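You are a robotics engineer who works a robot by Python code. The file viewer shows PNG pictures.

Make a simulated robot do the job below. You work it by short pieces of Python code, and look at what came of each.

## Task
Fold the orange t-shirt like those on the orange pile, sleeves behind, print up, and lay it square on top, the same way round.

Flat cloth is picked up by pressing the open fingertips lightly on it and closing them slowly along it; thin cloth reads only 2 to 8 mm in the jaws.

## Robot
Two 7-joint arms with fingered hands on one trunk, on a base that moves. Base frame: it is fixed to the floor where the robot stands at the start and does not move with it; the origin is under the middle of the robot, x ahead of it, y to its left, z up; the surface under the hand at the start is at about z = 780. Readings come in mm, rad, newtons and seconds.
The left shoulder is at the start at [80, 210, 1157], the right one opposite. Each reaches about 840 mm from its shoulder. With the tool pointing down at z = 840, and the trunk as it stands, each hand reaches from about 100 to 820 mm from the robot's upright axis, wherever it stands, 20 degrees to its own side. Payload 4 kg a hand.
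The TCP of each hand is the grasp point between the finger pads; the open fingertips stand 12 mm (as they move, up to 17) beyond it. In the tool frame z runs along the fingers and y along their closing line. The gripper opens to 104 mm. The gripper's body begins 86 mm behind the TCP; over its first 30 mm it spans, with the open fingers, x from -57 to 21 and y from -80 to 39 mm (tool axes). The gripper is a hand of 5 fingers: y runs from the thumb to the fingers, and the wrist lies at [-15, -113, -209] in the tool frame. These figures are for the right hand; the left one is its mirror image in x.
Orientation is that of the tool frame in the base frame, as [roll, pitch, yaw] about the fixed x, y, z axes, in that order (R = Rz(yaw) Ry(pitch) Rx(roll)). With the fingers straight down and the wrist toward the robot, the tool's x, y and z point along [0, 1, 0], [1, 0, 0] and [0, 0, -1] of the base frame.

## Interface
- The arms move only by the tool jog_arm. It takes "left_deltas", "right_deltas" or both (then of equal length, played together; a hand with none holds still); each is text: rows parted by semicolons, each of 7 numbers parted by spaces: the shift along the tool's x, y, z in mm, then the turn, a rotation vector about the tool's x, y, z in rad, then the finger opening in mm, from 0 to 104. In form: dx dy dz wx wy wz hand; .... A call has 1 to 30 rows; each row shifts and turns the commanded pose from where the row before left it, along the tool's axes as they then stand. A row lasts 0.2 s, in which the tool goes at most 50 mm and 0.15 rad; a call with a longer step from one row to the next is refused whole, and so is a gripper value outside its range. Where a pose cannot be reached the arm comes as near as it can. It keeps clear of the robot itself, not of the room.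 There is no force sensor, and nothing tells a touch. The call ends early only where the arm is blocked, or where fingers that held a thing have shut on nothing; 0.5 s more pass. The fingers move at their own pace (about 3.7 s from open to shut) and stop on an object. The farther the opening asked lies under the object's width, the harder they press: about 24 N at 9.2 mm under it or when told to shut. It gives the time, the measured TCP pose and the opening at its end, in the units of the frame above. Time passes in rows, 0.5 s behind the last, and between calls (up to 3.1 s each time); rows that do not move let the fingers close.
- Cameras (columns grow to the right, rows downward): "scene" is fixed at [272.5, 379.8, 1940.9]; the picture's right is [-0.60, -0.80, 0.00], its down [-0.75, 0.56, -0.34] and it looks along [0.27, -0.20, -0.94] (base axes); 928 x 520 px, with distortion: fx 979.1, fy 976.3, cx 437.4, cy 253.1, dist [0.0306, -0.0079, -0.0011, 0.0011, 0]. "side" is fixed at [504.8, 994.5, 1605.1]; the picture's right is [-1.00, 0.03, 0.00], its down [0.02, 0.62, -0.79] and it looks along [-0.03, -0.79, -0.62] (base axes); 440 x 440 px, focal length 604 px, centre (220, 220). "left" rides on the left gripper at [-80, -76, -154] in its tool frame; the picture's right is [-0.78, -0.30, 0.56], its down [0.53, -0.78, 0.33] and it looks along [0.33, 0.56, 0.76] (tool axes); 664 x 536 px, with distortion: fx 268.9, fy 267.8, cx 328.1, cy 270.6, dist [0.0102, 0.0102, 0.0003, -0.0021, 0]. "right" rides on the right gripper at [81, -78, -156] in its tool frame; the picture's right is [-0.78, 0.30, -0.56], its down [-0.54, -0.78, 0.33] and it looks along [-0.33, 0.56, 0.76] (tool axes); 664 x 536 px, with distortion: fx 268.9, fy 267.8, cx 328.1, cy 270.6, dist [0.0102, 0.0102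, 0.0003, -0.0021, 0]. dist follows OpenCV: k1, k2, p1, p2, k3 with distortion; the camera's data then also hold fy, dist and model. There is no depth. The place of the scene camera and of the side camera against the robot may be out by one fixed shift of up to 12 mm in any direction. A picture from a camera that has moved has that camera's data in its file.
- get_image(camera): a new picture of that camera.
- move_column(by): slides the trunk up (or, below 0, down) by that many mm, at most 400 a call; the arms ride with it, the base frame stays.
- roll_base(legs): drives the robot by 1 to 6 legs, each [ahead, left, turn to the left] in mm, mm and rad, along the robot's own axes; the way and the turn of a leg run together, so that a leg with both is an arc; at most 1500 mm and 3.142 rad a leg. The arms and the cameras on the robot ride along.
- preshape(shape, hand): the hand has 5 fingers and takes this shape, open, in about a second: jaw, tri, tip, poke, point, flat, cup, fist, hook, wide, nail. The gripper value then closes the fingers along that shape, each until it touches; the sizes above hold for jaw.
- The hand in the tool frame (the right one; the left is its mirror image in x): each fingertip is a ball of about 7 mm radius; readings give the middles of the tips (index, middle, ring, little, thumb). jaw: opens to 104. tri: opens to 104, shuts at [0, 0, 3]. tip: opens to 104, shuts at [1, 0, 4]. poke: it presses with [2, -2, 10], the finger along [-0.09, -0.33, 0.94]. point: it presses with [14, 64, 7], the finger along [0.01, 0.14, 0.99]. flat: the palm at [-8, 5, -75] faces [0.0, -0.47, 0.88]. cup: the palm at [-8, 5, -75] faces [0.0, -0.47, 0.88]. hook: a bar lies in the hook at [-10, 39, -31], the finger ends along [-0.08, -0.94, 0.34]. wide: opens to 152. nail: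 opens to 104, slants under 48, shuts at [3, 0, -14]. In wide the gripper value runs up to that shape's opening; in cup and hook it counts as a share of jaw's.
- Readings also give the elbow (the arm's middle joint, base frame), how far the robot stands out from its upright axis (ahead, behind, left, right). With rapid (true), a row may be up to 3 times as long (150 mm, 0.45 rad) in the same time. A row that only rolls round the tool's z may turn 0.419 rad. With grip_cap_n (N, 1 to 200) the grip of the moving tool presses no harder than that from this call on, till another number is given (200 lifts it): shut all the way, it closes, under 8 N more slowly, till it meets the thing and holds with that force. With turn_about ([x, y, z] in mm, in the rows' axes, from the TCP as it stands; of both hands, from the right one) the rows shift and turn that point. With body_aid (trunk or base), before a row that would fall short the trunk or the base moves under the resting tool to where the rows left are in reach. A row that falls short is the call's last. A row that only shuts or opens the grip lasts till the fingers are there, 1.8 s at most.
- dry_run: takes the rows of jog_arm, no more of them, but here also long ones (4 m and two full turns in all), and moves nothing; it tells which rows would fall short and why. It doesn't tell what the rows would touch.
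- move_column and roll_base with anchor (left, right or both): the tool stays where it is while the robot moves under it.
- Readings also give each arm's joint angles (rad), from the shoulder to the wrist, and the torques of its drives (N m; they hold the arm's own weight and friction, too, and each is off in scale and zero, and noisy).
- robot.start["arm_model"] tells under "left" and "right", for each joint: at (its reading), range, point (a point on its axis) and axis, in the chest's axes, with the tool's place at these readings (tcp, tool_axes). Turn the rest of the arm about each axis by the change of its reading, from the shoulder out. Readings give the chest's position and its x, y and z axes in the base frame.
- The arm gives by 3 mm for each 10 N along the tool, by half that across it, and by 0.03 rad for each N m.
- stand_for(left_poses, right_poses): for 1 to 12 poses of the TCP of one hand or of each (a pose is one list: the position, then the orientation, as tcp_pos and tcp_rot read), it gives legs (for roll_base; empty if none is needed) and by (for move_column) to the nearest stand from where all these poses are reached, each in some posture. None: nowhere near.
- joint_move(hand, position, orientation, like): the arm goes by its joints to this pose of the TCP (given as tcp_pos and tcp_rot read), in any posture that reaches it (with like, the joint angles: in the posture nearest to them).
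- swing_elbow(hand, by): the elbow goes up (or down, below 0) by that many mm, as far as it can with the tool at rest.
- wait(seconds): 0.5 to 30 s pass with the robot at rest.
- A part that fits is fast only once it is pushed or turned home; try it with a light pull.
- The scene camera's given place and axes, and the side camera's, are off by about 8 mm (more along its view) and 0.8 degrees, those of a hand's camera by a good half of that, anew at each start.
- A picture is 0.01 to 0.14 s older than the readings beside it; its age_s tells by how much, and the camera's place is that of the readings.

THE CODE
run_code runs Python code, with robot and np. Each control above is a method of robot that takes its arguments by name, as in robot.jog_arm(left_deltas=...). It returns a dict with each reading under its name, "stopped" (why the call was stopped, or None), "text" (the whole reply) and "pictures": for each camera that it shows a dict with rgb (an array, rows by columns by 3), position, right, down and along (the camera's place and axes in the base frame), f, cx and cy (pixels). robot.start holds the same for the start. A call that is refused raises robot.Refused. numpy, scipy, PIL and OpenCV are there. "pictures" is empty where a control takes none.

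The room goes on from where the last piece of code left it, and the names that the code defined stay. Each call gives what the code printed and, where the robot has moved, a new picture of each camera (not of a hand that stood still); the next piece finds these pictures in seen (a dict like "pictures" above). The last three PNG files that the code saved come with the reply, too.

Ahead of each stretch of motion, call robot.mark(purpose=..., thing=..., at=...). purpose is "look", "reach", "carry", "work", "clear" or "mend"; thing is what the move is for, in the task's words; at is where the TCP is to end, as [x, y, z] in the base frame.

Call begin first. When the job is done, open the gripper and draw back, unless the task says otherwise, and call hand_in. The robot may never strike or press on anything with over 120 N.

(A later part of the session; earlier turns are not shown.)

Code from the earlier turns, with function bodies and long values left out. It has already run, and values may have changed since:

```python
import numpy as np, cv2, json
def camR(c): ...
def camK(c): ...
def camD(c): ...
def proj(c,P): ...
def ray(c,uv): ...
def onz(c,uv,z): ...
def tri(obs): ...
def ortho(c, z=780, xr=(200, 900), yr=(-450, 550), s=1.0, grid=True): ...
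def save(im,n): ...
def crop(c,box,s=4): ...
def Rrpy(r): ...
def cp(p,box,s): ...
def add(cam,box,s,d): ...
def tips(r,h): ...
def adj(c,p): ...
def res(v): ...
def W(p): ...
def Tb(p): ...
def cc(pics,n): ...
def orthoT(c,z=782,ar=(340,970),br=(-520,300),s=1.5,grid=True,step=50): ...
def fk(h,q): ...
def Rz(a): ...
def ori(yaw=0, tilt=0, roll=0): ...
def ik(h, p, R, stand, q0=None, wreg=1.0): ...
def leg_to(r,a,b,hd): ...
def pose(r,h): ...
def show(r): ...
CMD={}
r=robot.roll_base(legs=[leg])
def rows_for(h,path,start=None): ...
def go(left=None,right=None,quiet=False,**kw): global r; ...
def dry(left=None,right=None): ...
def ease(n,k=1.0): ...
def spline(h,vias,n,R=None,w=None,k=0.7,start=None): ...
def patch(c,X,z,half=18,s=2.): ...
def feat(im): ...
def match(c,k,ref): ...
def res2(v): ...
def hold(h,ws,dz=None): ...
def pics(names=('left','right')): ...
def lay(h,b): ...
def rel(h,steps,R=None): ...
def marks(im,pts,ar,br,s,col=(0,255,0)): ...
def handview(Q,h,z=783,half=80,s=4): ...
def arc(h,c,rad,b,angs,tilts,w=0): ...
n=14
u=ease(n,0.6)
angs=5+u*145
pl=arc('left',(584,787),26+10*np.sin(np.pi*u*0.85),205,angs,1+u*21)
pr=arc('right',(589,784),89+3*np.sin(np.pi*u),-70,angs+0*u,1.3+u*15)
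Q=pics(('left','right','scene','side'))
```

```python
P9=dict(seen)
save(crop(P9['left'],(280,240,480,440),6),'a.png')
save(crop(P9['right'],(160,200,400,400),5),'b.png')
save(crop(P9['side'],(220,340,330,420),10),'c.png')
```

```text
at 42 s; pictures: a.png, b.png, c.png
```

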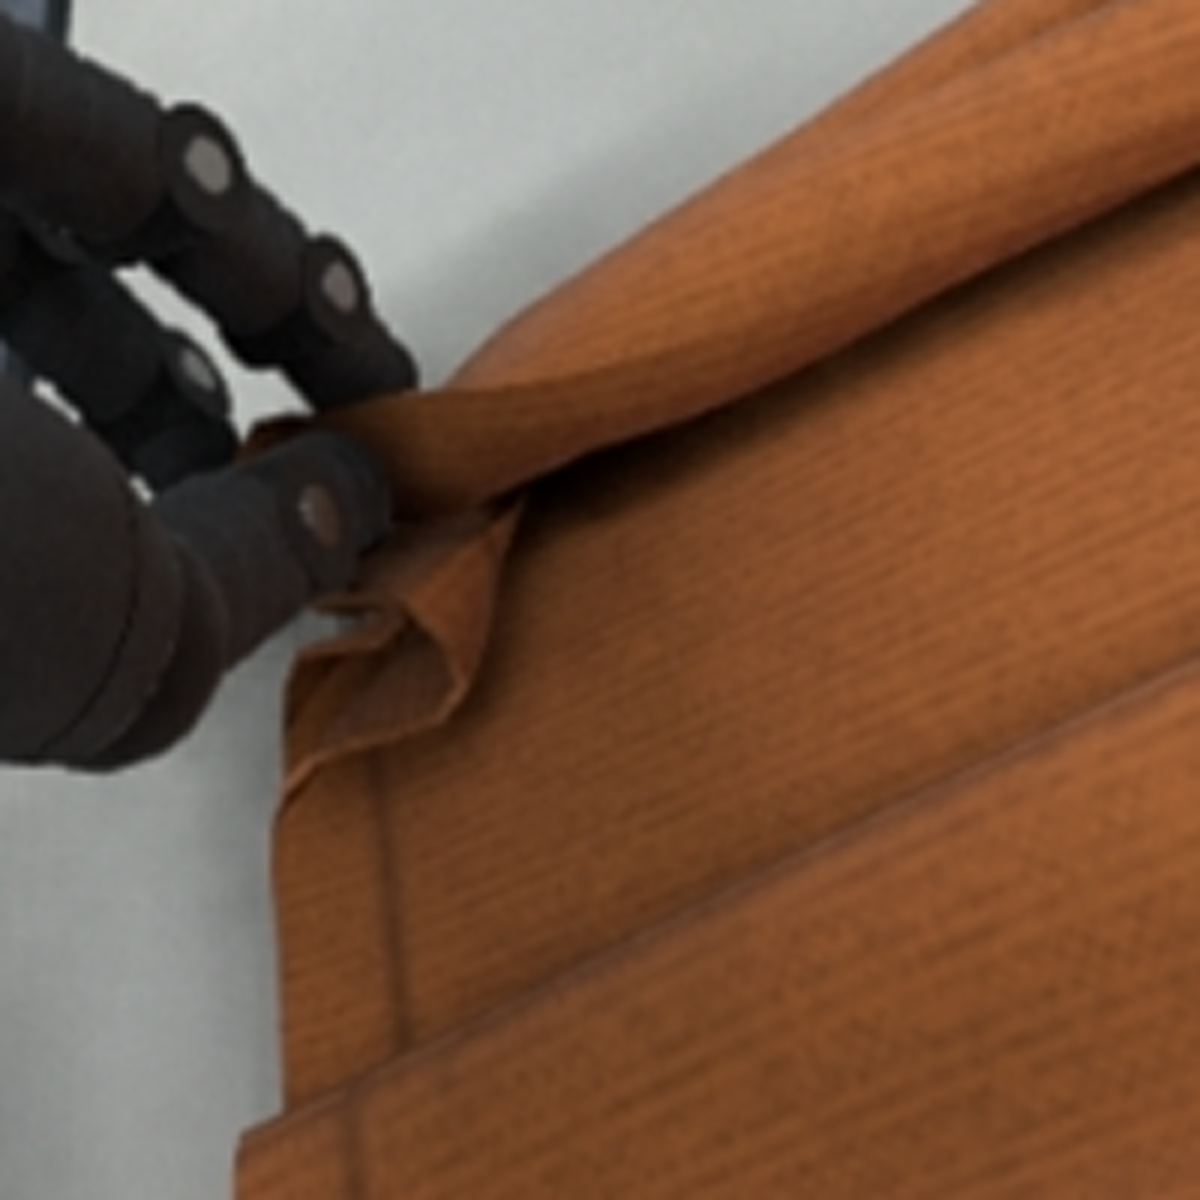

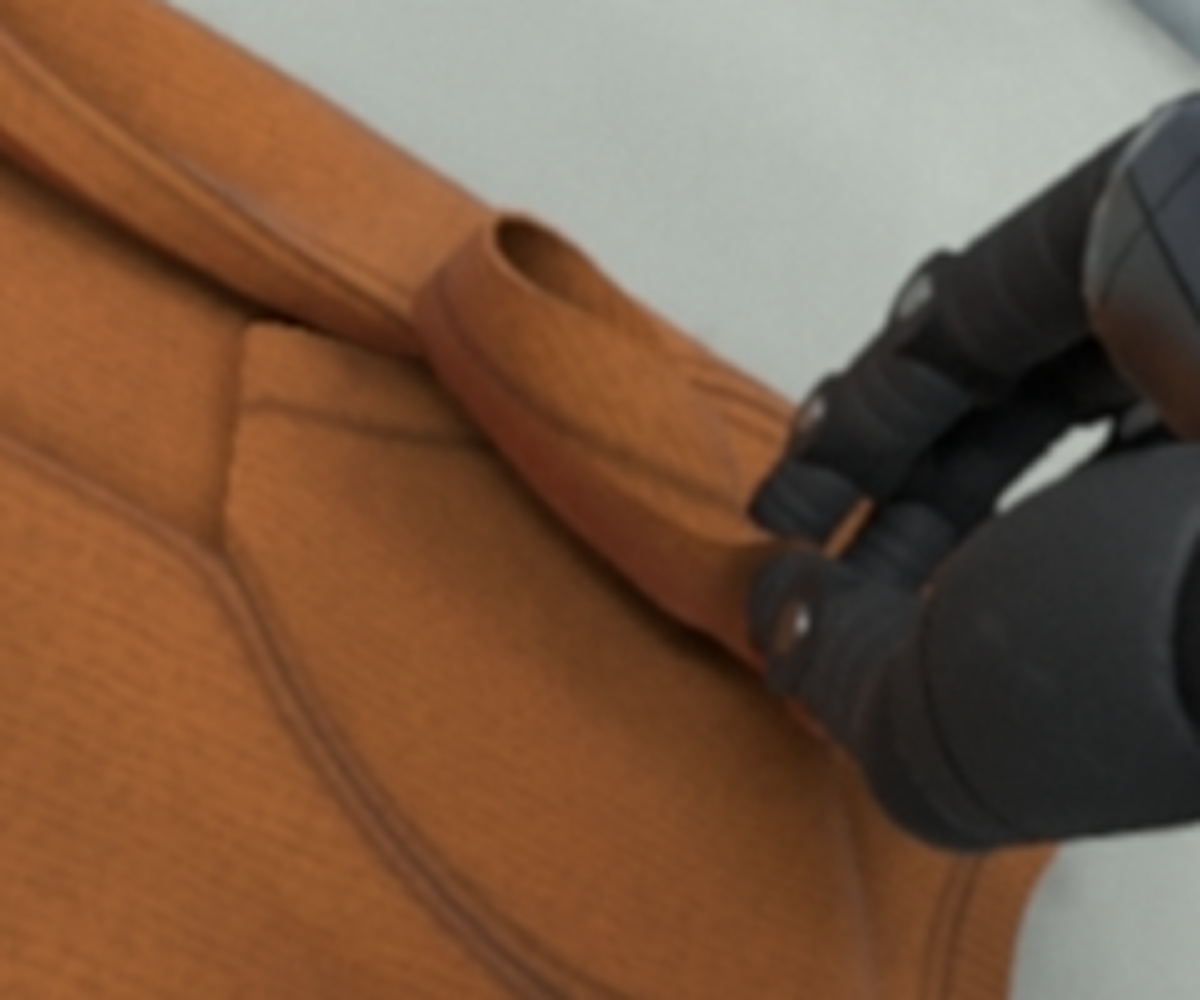

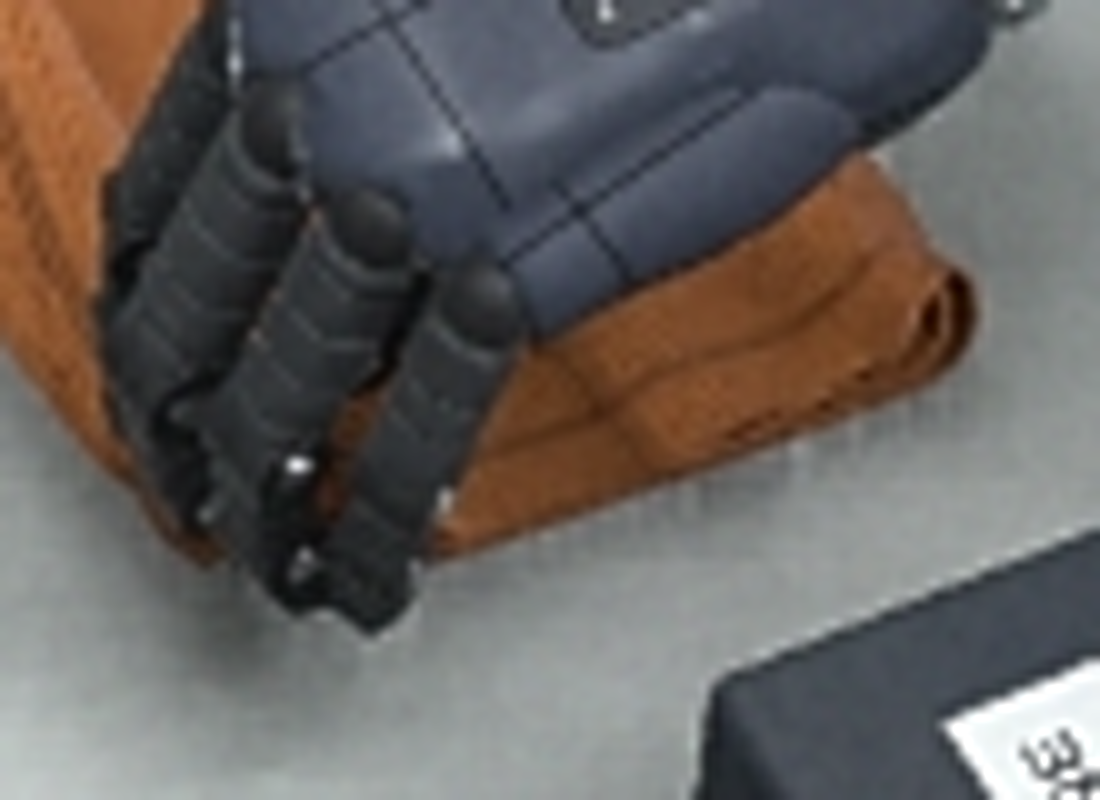

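```python
pl=spline('left',[(556,206,803)],5,ori(0,32));pr=spline('right',[(497,-70,814),(488,-70,805)],5,ori(0,28))
def relfrom(e,steps):
    return [(e[0]+np.array(s[:3],float),e[1],float(s[3])) for s in steps]
steps=[(-1,0,0,12),(-3,0,1,18),(-6,0,3,24),(-10,0,5,30),(-14,0,7,34)]
pl+=relfrom(pl[-1],steps);pr+=relfrom(pr[-1],steps)
dry(pl,pr)
go(pl,pr)
Q=pics(('left','right','scene','side'))
save(crop(Q['side'],(90,210,330,440),5),'a.png')
save(orthoT(cc(Q,'scene'),z=788,ar=(380,710),br=(-220,280),s=2.4),'b.png')
save(np.hstack([crop(Q['left'],(270,220,490,440),4),crop(Q['right'],(180,200,400,420),4)]),'c.png')
```

```text
every row is in reach
left fingertips at the last pose, as now bent (base frame): [[442.0, 382.0, 813.0], [428.0, 401.0, 811.0], [419.0, 415.0, 813.0], [409.0, 427.0, 824.0], [429.0, 385.0, 810.0]]
right fingertips at the last pose, as now bent (base frame): [[476.0, 117.0, 814.0], [480.0, 101.0, 815.0], [482.0, 85.0, 815.0], [485.0, 69.0, 827.0], [467.0, 108.0, 812.0]]
t 49.9 stopped None base [74.4 42. ] -0.1 chest z 1156.8
left [541.3 204.7 811.2] w 31.7  err [-0.7 -1.3  1.2] [ 0.1 -0.1 -0. ] elbow [160. 464. 944.]
   q [1.48, 0.74, -2.314, 1.998, -0.674, -0.929, 1.428] tau [-0.39, 3.7, 3.91, 4.49, -1.03, 0.07, 0.01]
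   tips [[-6.6, 23.5, 3.7], [10.9, 24.3, 4.1], [27.2, 25.1, -0.2], [43.1, 27.4, -12.1], [-0.6, -24.4, 2.5]] z [820.5 820.7 824.8 836.1 796.1]
right [474.4 -71.2 812.4] w 34.6  err [ 0.4 -1.2  0.4] [0.1 0.1 0.1] elbow [ 101.  117. 1080.]
   q [-1.714, 1.257, 2.52, 2.124, 0.787, -0.733, -1.873] tau [0.04, 7.14, -3.36, 4.72, 0.86, -0.51, 0.25]
   tips [[5.7, 24.5, 4.2], [-11.1, 24.2, 3.9], [-26.5, 25.2, -0.8], [-43.0, 27.1, -12.4], [0.5, -24.8, 2.8]] z [820.1 820.3 824.9 836.  798.3]
at 50 s; pictures: scene, right, left, side, a.png, b.png, c.png
```

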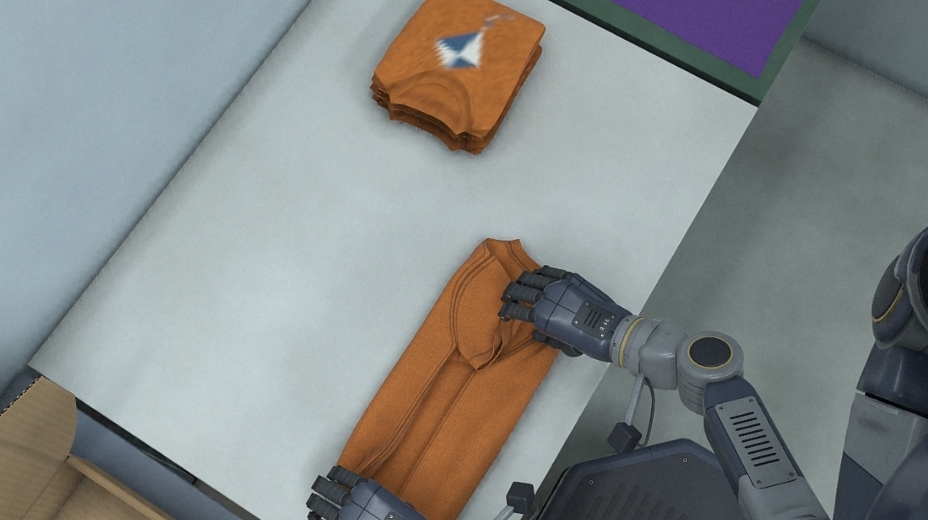

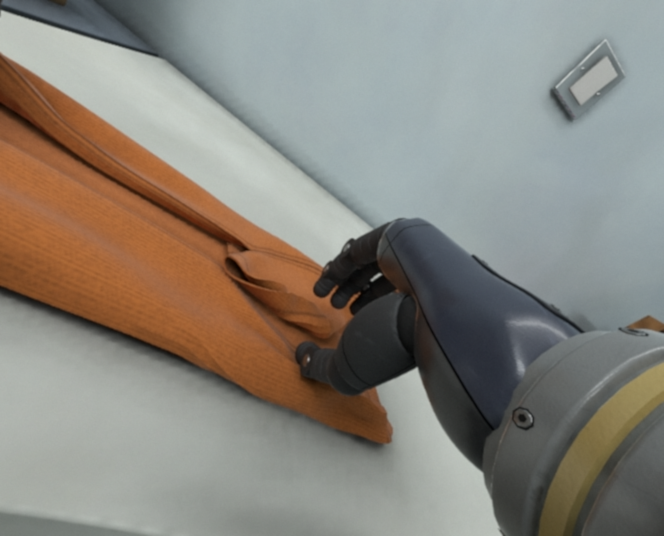

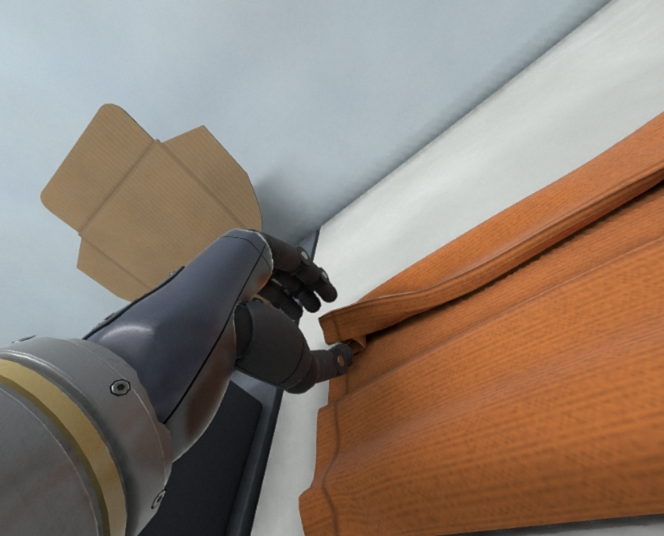

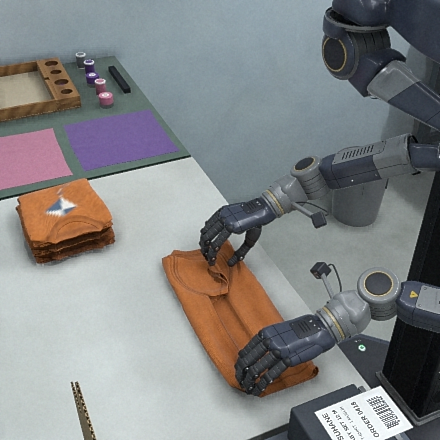

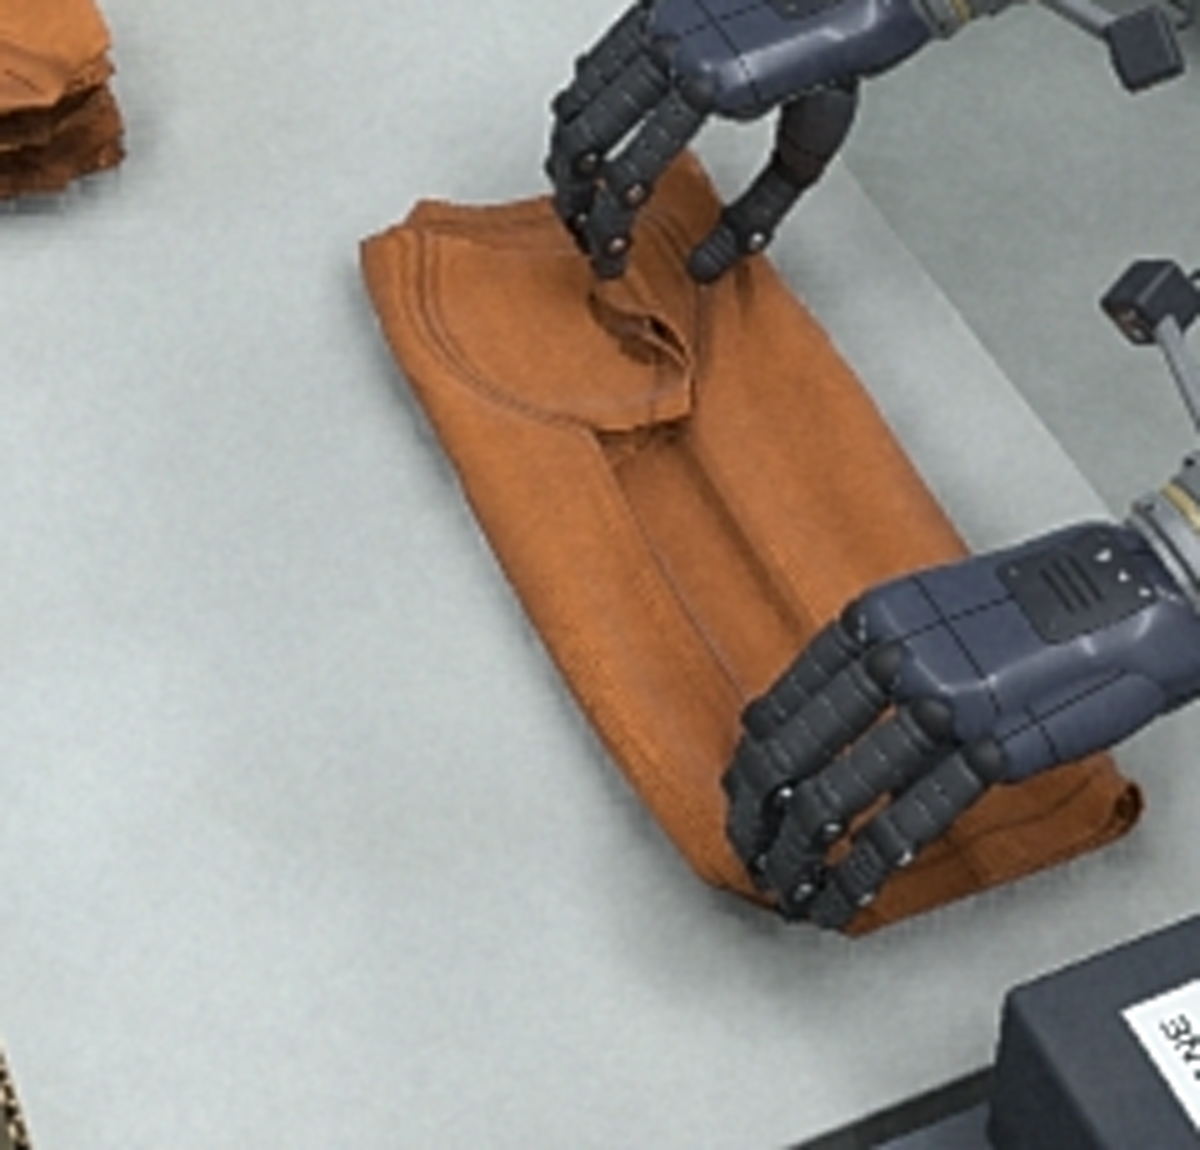

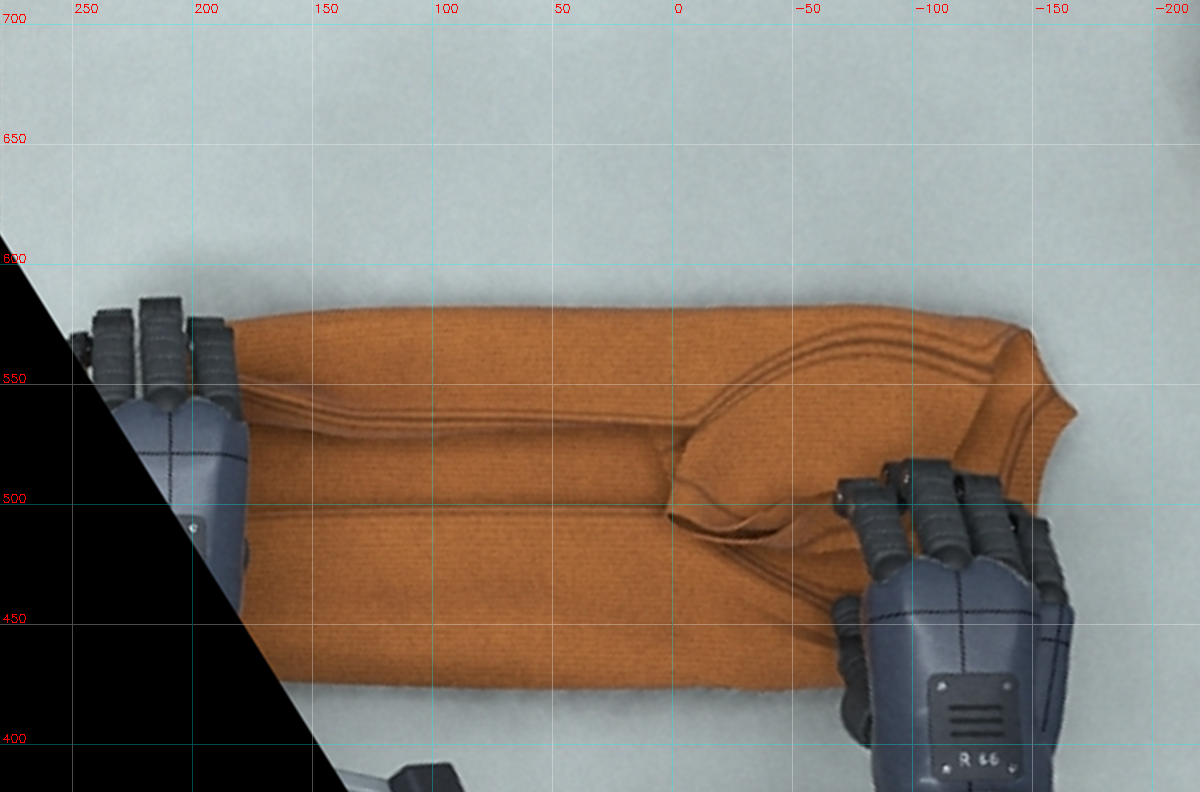

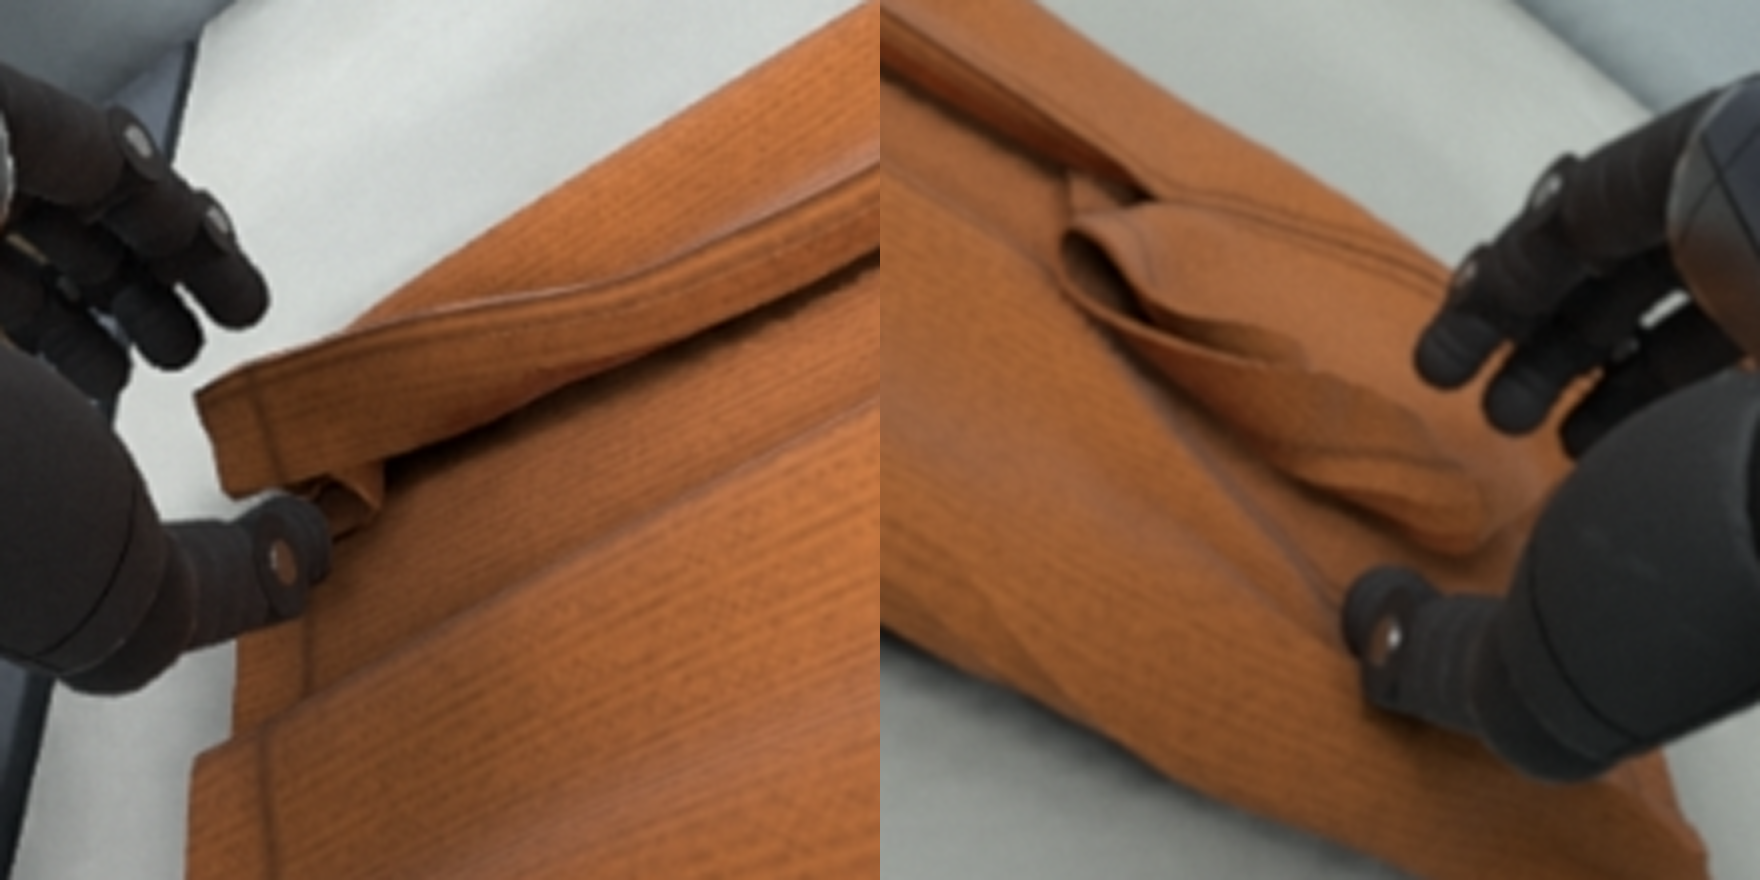

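```python
P10=dict(seen)
save(np.hstack([crop(P10['side'],(180,240,260,320),10),crop(P10['scene'],(450,290,530,370),10)]),'a.png')
save(crop(P10['side'],(215,335,325,415),10),'b.png')
for nm,o in dict(tip=[('right',(317.5,303.7)),('side',(208,268.4))],low=[('right',(228,258)),('side',(228,287)),('scene',(478,369))]).items():
    p,e=tri([(cc(P10,c),uv) for c,uv in o]);print(nm,Tb(p).round(1),e)
L_=cc(P10,'left')
for uv in [cp((198,395),(270,220),4),cp((228,492),(270,220),4),cp((382,465),(270,220),4)]:
    print([Tb(onz(L_,uv,z)[0]).round(0).tolist() for z in(790,800,810,820)])
```

```text
tip [503.8 -72.5 801.3] [2.0, 2.0]
low [492.3   2.6 806.3] [2.5, 3.8, 2.4]
[[590.0, 234.0, 790.0], [572.0, 224.0, 800.0], [555.0, 214.0, 810.0], [537.0, 204.0, 820.0]]
[[550.0, 222.0, 790.0], [536.0, 213.0, 800.0], [522.0, 204.0, 810.0], [508.0, 194.0, 820.0]]
[[534.0, 185.0, 790.0], [521.0, 179.0, 800.0], [509.0, 173.0, 810.0], [496.0, 167.0, 820.0]]
at 50 s; pictures: a.png, b.png
```

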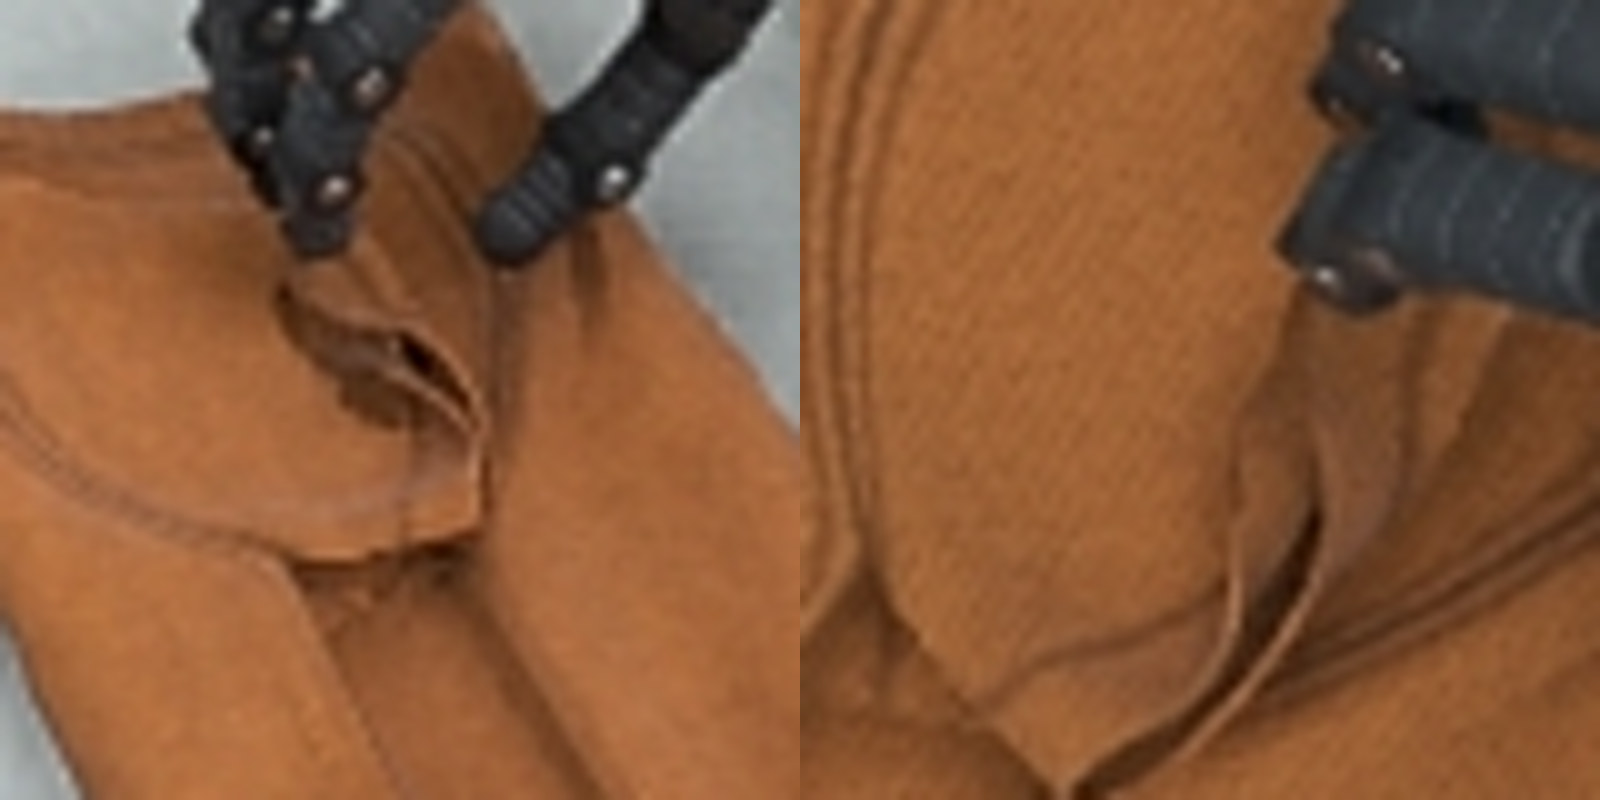

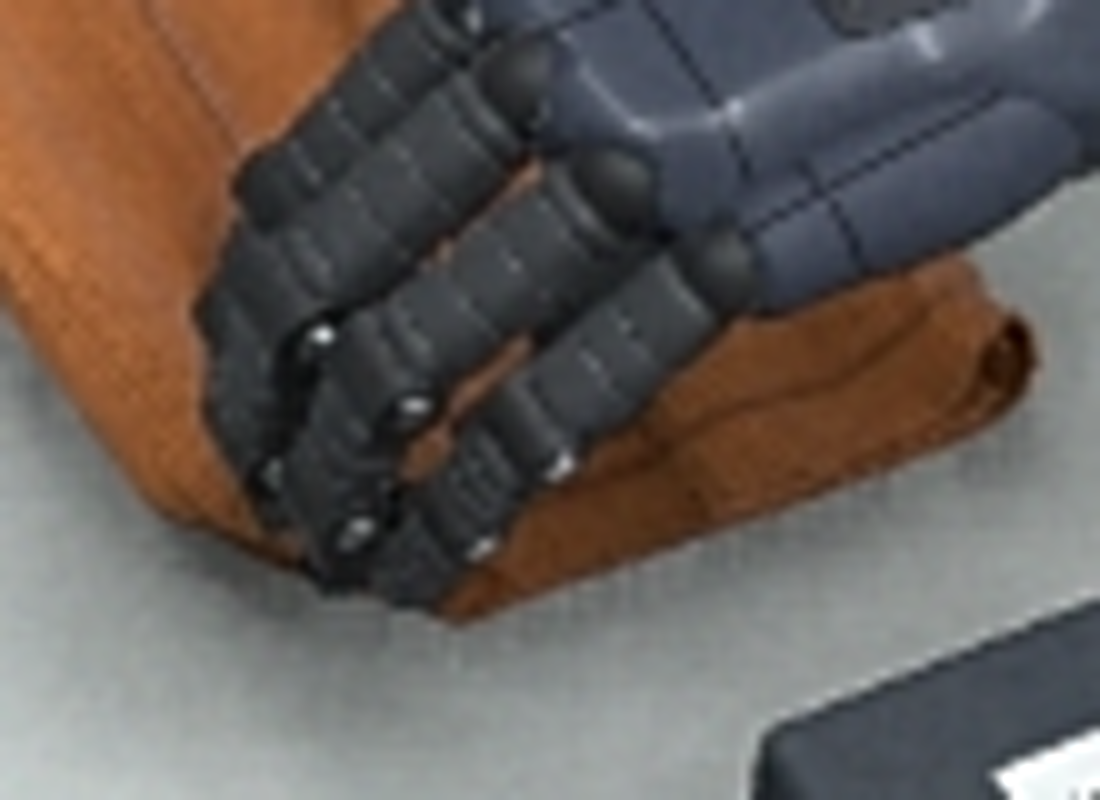

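```python
pr=spline('right',[(486,-62,826),(493,-58,814)],6,ori(0,-8),60,k=0.5)
e=pr[-1]
pr+=[(np.array(p,float),e[1],60.) for p in[(491,-58,809.5),(484,-58,808.5),(472,-58,808.5),(459,-58,808.5),(446,-58,808.5),(433,-58,808.5),(423,-58,810),(417,-60,822),(417,-66,845),(422,-76,868),(428,-86,880)]]
pl=spline('left',[(537,207,835),(530,225,880)],9,ori(-20,10),40,k=0.7);pl+=[pl[-1]]*(len(pr)-len(pl))
dry(pl,pr)
robot.mark(purpose='work',thing='smooth the curled sleeve tip of the orange t-shirt',at=W((423,-58,810)).tolist())
go(pl,pr)
Q=pics(('left','right','scene','side'))
save(crop(Q['side'],(130,210,340,440),5),'a.png')
save(orthoT(cc(Q,'scene'),z=788,ar=(380,710),br=(-220,280),s=2.4),'b.png')
save(crop(Q['left'],(270,230,550,500),4),'c.png')
```

```text
right hand would fall short: row 3 (row 3: the arm would meet the robot's body; short by 5.0 mm and 0.105 rad; another posture of the arm reaches the last pose; with body_aid the robot looks for a place from which the rows are in reach)
left fingertips at the last pose, as now bent (base frame): [[434.0, 397.0, 882.0], [433.0, 414.0, 882.0], [433.0, 430.0, 886.0], [433.0, 445.0, 898.0], [385.0, 402.0, 874.0]]
right fingertips at the last pose, as now bent (base frame): [[450.0, 90.0, 873.0], [456.0, 74.0, 873.0], [463.0, 60.0, 877.0], [473.0, 47.0, 888.0], [407.0, 67.0, 881.0]]
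t 51.1 stopped None base [74.4 42. ] -0.1 chest z 1157.8
left [536.4 204.9 832. ] w 37.9  err [  6.4 -20.1 -48. ] [ -2.6 -15.4  14.3] elbow [184. 490. 976.]
   q [1.381, 0.883, -2.175, 2.094, -0.326, -0.935, 1.253] tau [-0.34, 4.09, 4.54, 3.62, -1.01, 0.34, 0.05]
   tips [[-5.6, 27.1, 3.7], [11.2, 27.1, 3.8], [27.0, 27.3, 0.6], [41.2, 29.2, -11.5], [0.2, -26.9, 3.4]] z [840.3 840.5 843.7 855.6 817.3]
right [481.3 -66.1 823.9] w 58.8  err [ 53.3  19.9 -56.1] [  0.  -24.2   0. ] elbow [ 170.  132. 1150.]
   q [-1.473, 1.496, 2.382, 2.173, 0.258, -0.747, -1.782] tau [0.52, 7.47, -3.72, 2.48, 0.85, -0.39, 0.16]
   tips [[5.9, 36.6, 4.4], [-11.0, 37.2, 4.2], [-27.8, 37.2, 0.4], [-43.1, 40.0, -13.3], [0.2, -38.0, 3.8]] z [829.9 830.2 833.9 847.8 809.7]
at 51 s; pictures: scene, right, left, side, a.png, b.png, c.png
```

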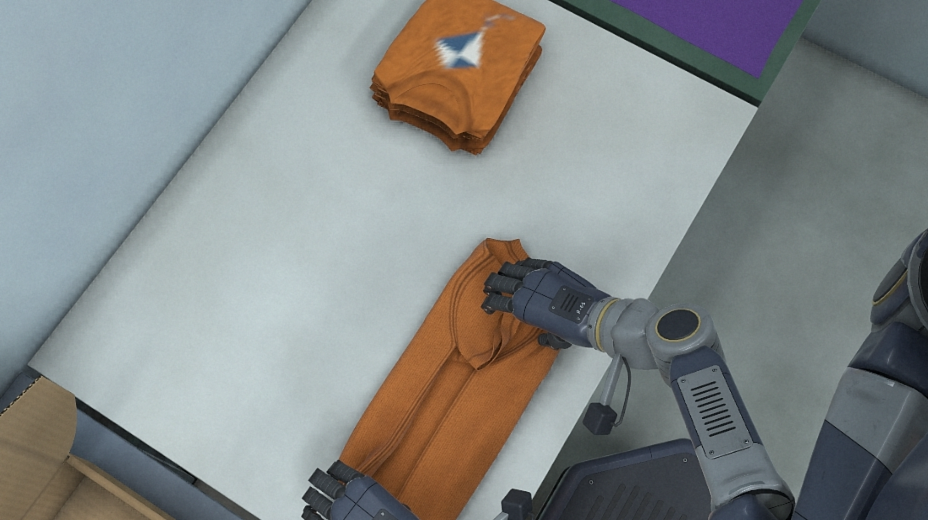

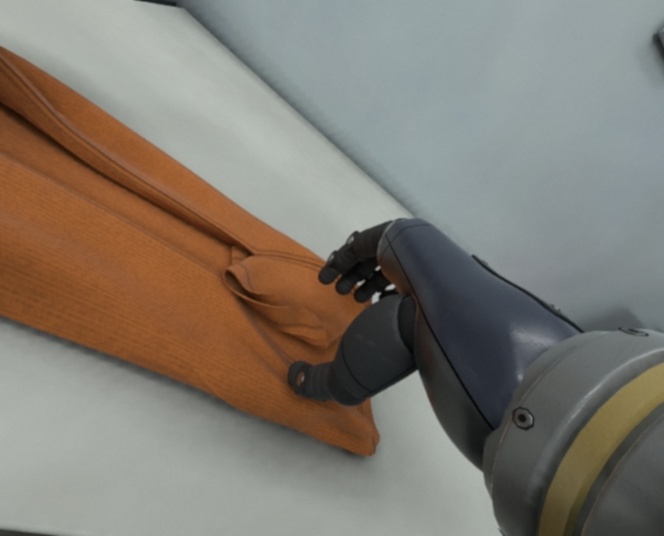

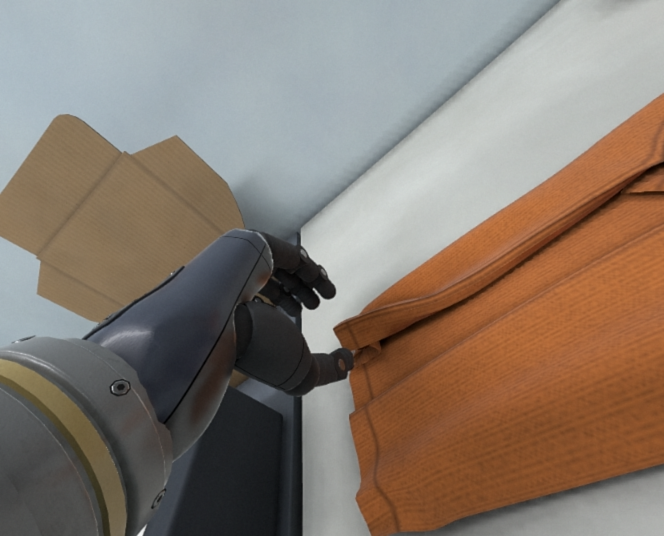

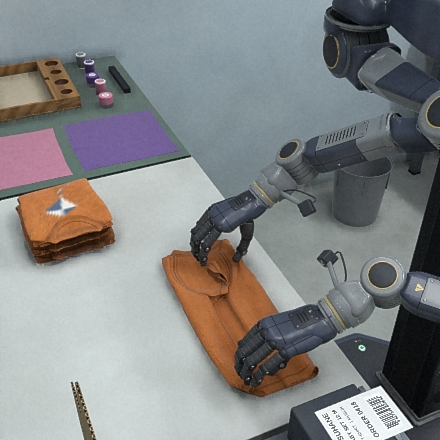

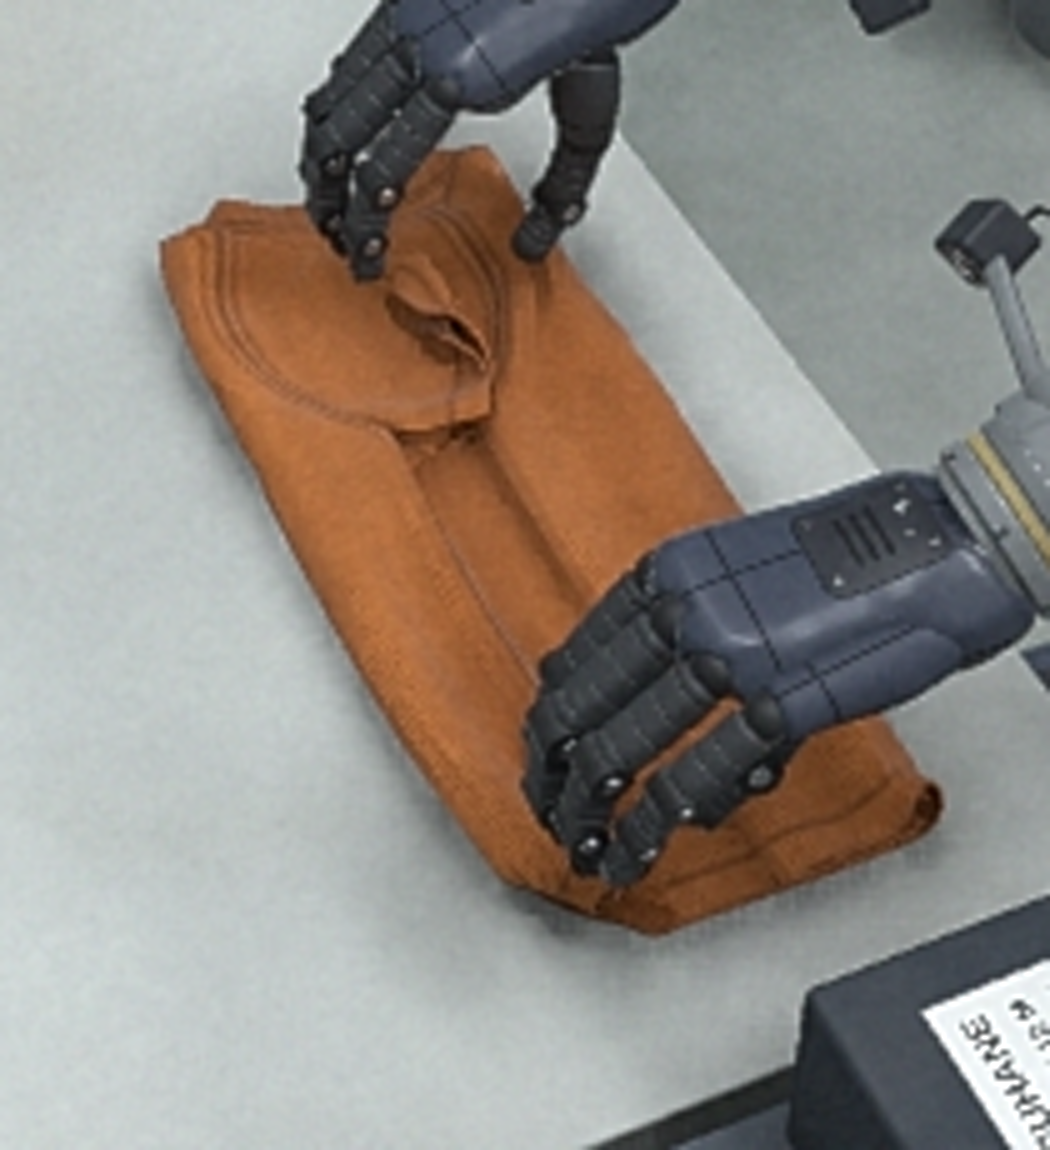

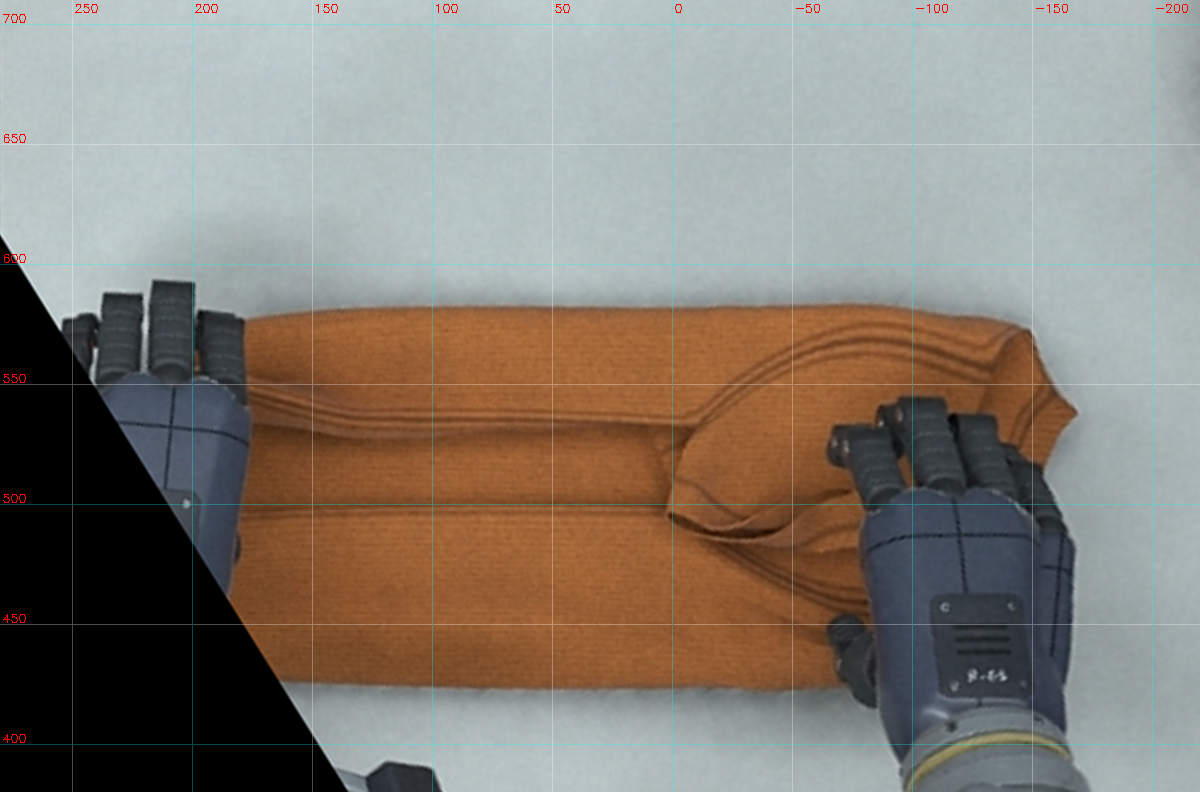

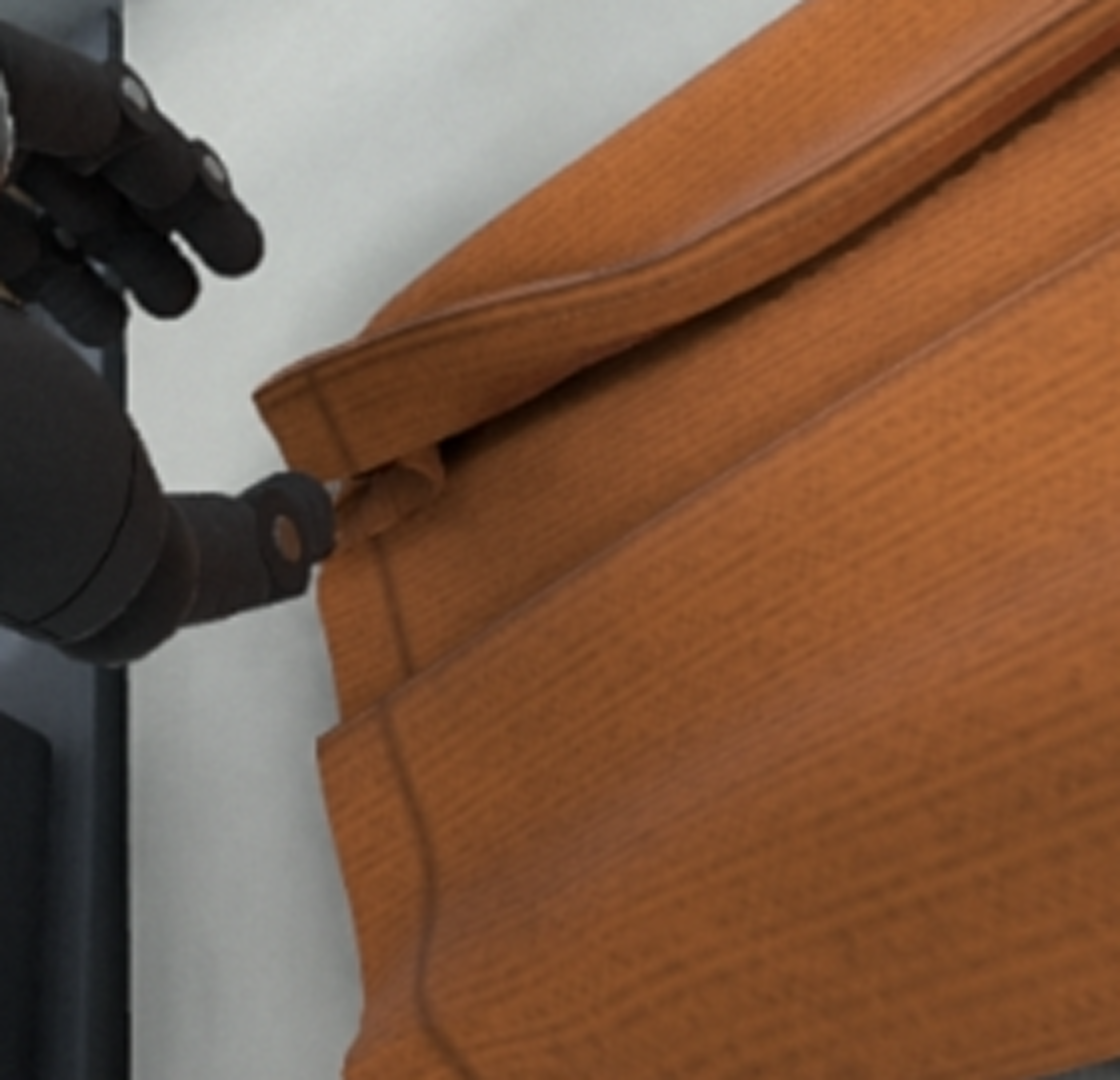

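```python
P11=dict(seen);print(r['text'][:500])
def sync(err=(-0.7,-1.1,1.2)):
    for h in('left','right'):
        p,R=pose(r,h);CMD[h]=(p-np.array(err),R,CMD[h][2])
sync()
for nm,o in dict(top=[(P10,cp((198,395),(270,220),4)),(P11,cp((254,395),(270,230),4))]).items():
    p,e=tri([(cc(PP,'left'),uv) for PP,uv in o]);print(nm,Tb(p).round(1),e)
qL=np.array(r['left_joint angles']);qR=np.array(r['right_joint angles'])
qRo=np.array([0.6,0.8,-1.0,1.8,0.5,-1.0,0.0])
def seq(h,L,stand,q):
    for p,y,t in L:
        q,e,mg,pts=ik(h,p,ori(y,t),stand,q);print(' ',h,p,y,t,q.round(2),round(e,1),round(mg,2),pts[3].round(0))
for stand in[(74,42,0,1157),(74,42,0,1250)]:
    print(stand)
    seq('right',[((491,-58,809),0,-8),((423,-58,809),0,-8),((450,200,792),90,0),((450,30,960),90,10),((450,-140,810),90,30),((450,20,800),90,0),((450,20,800),90,-30)],stand,qRo)
    seq('left',[((555,200,792),-90,0),((555,30,960),-90,-10),((555,-140,810),-90,-30),((555,20,800),-90,30)],stand,qL)
```

```text
clock: 51.1
left_tcp_pos: [423.3, 388.0, 832.0]
left_tcp_rot: [2.695, -0.016, 1.852]
left_grip_width: 37.9
left_shape: jaw
left_fingertips: [[-5.6, 27.1, 3.7], [11.2, 27.1, 3.8], [27.0, 27.3, 0.6], [41.2, 29.2, -11.5], [0.2, -26.9, 3.4]]
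left_joint angles: [1.381, 0.883, -2.175, 2.094, -0.326, -0.935, 1.253]
left_joint torques: [-0.34, 4.09, 4.54, 3.62, -1.01, 0.34, 0.05]
left_elbow: [-9.0, 523.0, 976.0]
right_tcp_pos: [471.8, 115.7, 823.9]
right_tcp_rot: [2.859, 0.0, 1.948]
right_grip_width: 58
top [552.3 212.6 811.3] [0.1, 0.1]
(74, 42, 0, 1157)
  right (491, -58, 809) 0 -8 [ 0.52  0.27 -1.    1.96 -0.02 -1.66  0.51] 0.0 0.34 [ 204. -219.  865.]
  right (423, -58, 809) 0 -8 [ 0.55 -0.09 -0.98  2.17 -0.27 -1.64  0.33] 0.0 0.37 [ 111. -164.  859.]
  right (450, 200, 792) 90 0 [-0.08  0.69 -0.96  1.4   0.88 -1.23 -0.53] 0.0 0.78 [ 334. -171.  918.]
  right (450, 30, 960) 90 10 [ 0.7   1.06 -1.21  1.89  1.57 -1.33 -0.52] 0.0 0.67 [ 337. -350. 1003.]
  right (450, -140, 810) 90 30 [ 1.4   0.72 -1.5   1.46  1.89 -1.52 -1.59] 0.0 0.46 [ 165. -367.  931.]
  right (450, 20, 800) 90 0 [ 0.76  0.82 -1.54  1.75  1.24 -1.21 -0.7 ] 0.0 0.8 [ 296. -336.  952.]
  right (450, 20, 800) 90 -30 [ 0.29  1.21 -1.67  1.6   1.24 -1.38 -0.23] 0.0 0.63 [ 416. -270. 1053.]
  left (555, 200, 792) -90 0 [ 0.82  1.35 -1.88  1.31 -1.04  0.97  1.8 ] 0.0 0.69 [ 338.  478. 1100.]
  left (555, 30, 960) -90 -10 [ 0.34  1.62 -1.54  1.35 -1.26  1.22  2.54] 0.0 0.46 [ 427.  370. 1174.]
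  left (555, -140, 810) -90 -30 [-0.6   1.38 -1.56  0.31 -1.56  1.29  2.47] 0.0 0.28 [ 406.  100. 1100.]
  left (555, 20, 800) -90 30 [ 0.58  0.77 -1.28  1.16 -1.24  1.07  1.68] 0.0 0.93 [313. 379. 939.]
(74, 42, 0, 1250)
  right (491, -58, 809) 0 -8 [ 0.56  0.02 -0.93  1.77 -0.17 -1.31  0.38] 0.0 0.7 [ 139. -180.  950.]
  right (423, -58, 809) 0 -8 [ 0.47 -0.31 -0.75  1.95 -0.33 -1.23  0.23] 0.0 0.62 [  52. -134.  969.]
  right (450, 200, 792) 90 0 [-0.19  0.52 -0.81  1.18  0.8  -1.07 -0.76] 0.0 0.94 [ 290. -157.  983.]
  right (450, 30, 960) 90 10 [ 0.78  0.75 -1.32  1.83  1.34 -1.32 -0.74] 0.0 0.69 [ 282. -324. 1027.]
  right (450, -140, 810) 90 30 [ 1.33  0.57 -1.44  1.18  1.75 -1.54 -1.84] 0.0 0.46 [ 171. -329.  996.]
  right (450, 20, 800) 90 0 [ 0.81  0.5  -1.48  1.54  1.03 -1.21 -1.  ] 0.0 0.8 [ 236. -286.  986.]
  right (450, 20, 800) 90 -30 [ 0.3   0.85 -1.57  1.43  0.9  -1.37 -0.41] 0.0 0.64 [ 361. -255. 1052.]
  left (555, 200, 792) -90 0 [ 0.76  1.13 -1.89  1.1  -1.12  0.93  1.64] 0.0 0.68 [ 337.  453. 1129.]
  left (555, 30, 960) -90 -10 [ 0.34  1.43 -1.63  1.33 -1.41  1.09  2.49] 0.0 0.51 [ 425.  368. 1210.]
  left (555, -140, 810) -90 -30 [-0.74  1.23 -1.49  0.03 -1.57  1.12  2.31] 7.6 0.0 [ 373.   75. 1148.]
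  left (555, 20, 800) -90 30 [ 0.43  0.67 -1.15  0.84 -1.21  1.1   1.38] 0.0 0.81 [ 307.  341. 1010.]
at 51 s; pictures: none, as the robot has not moved
```

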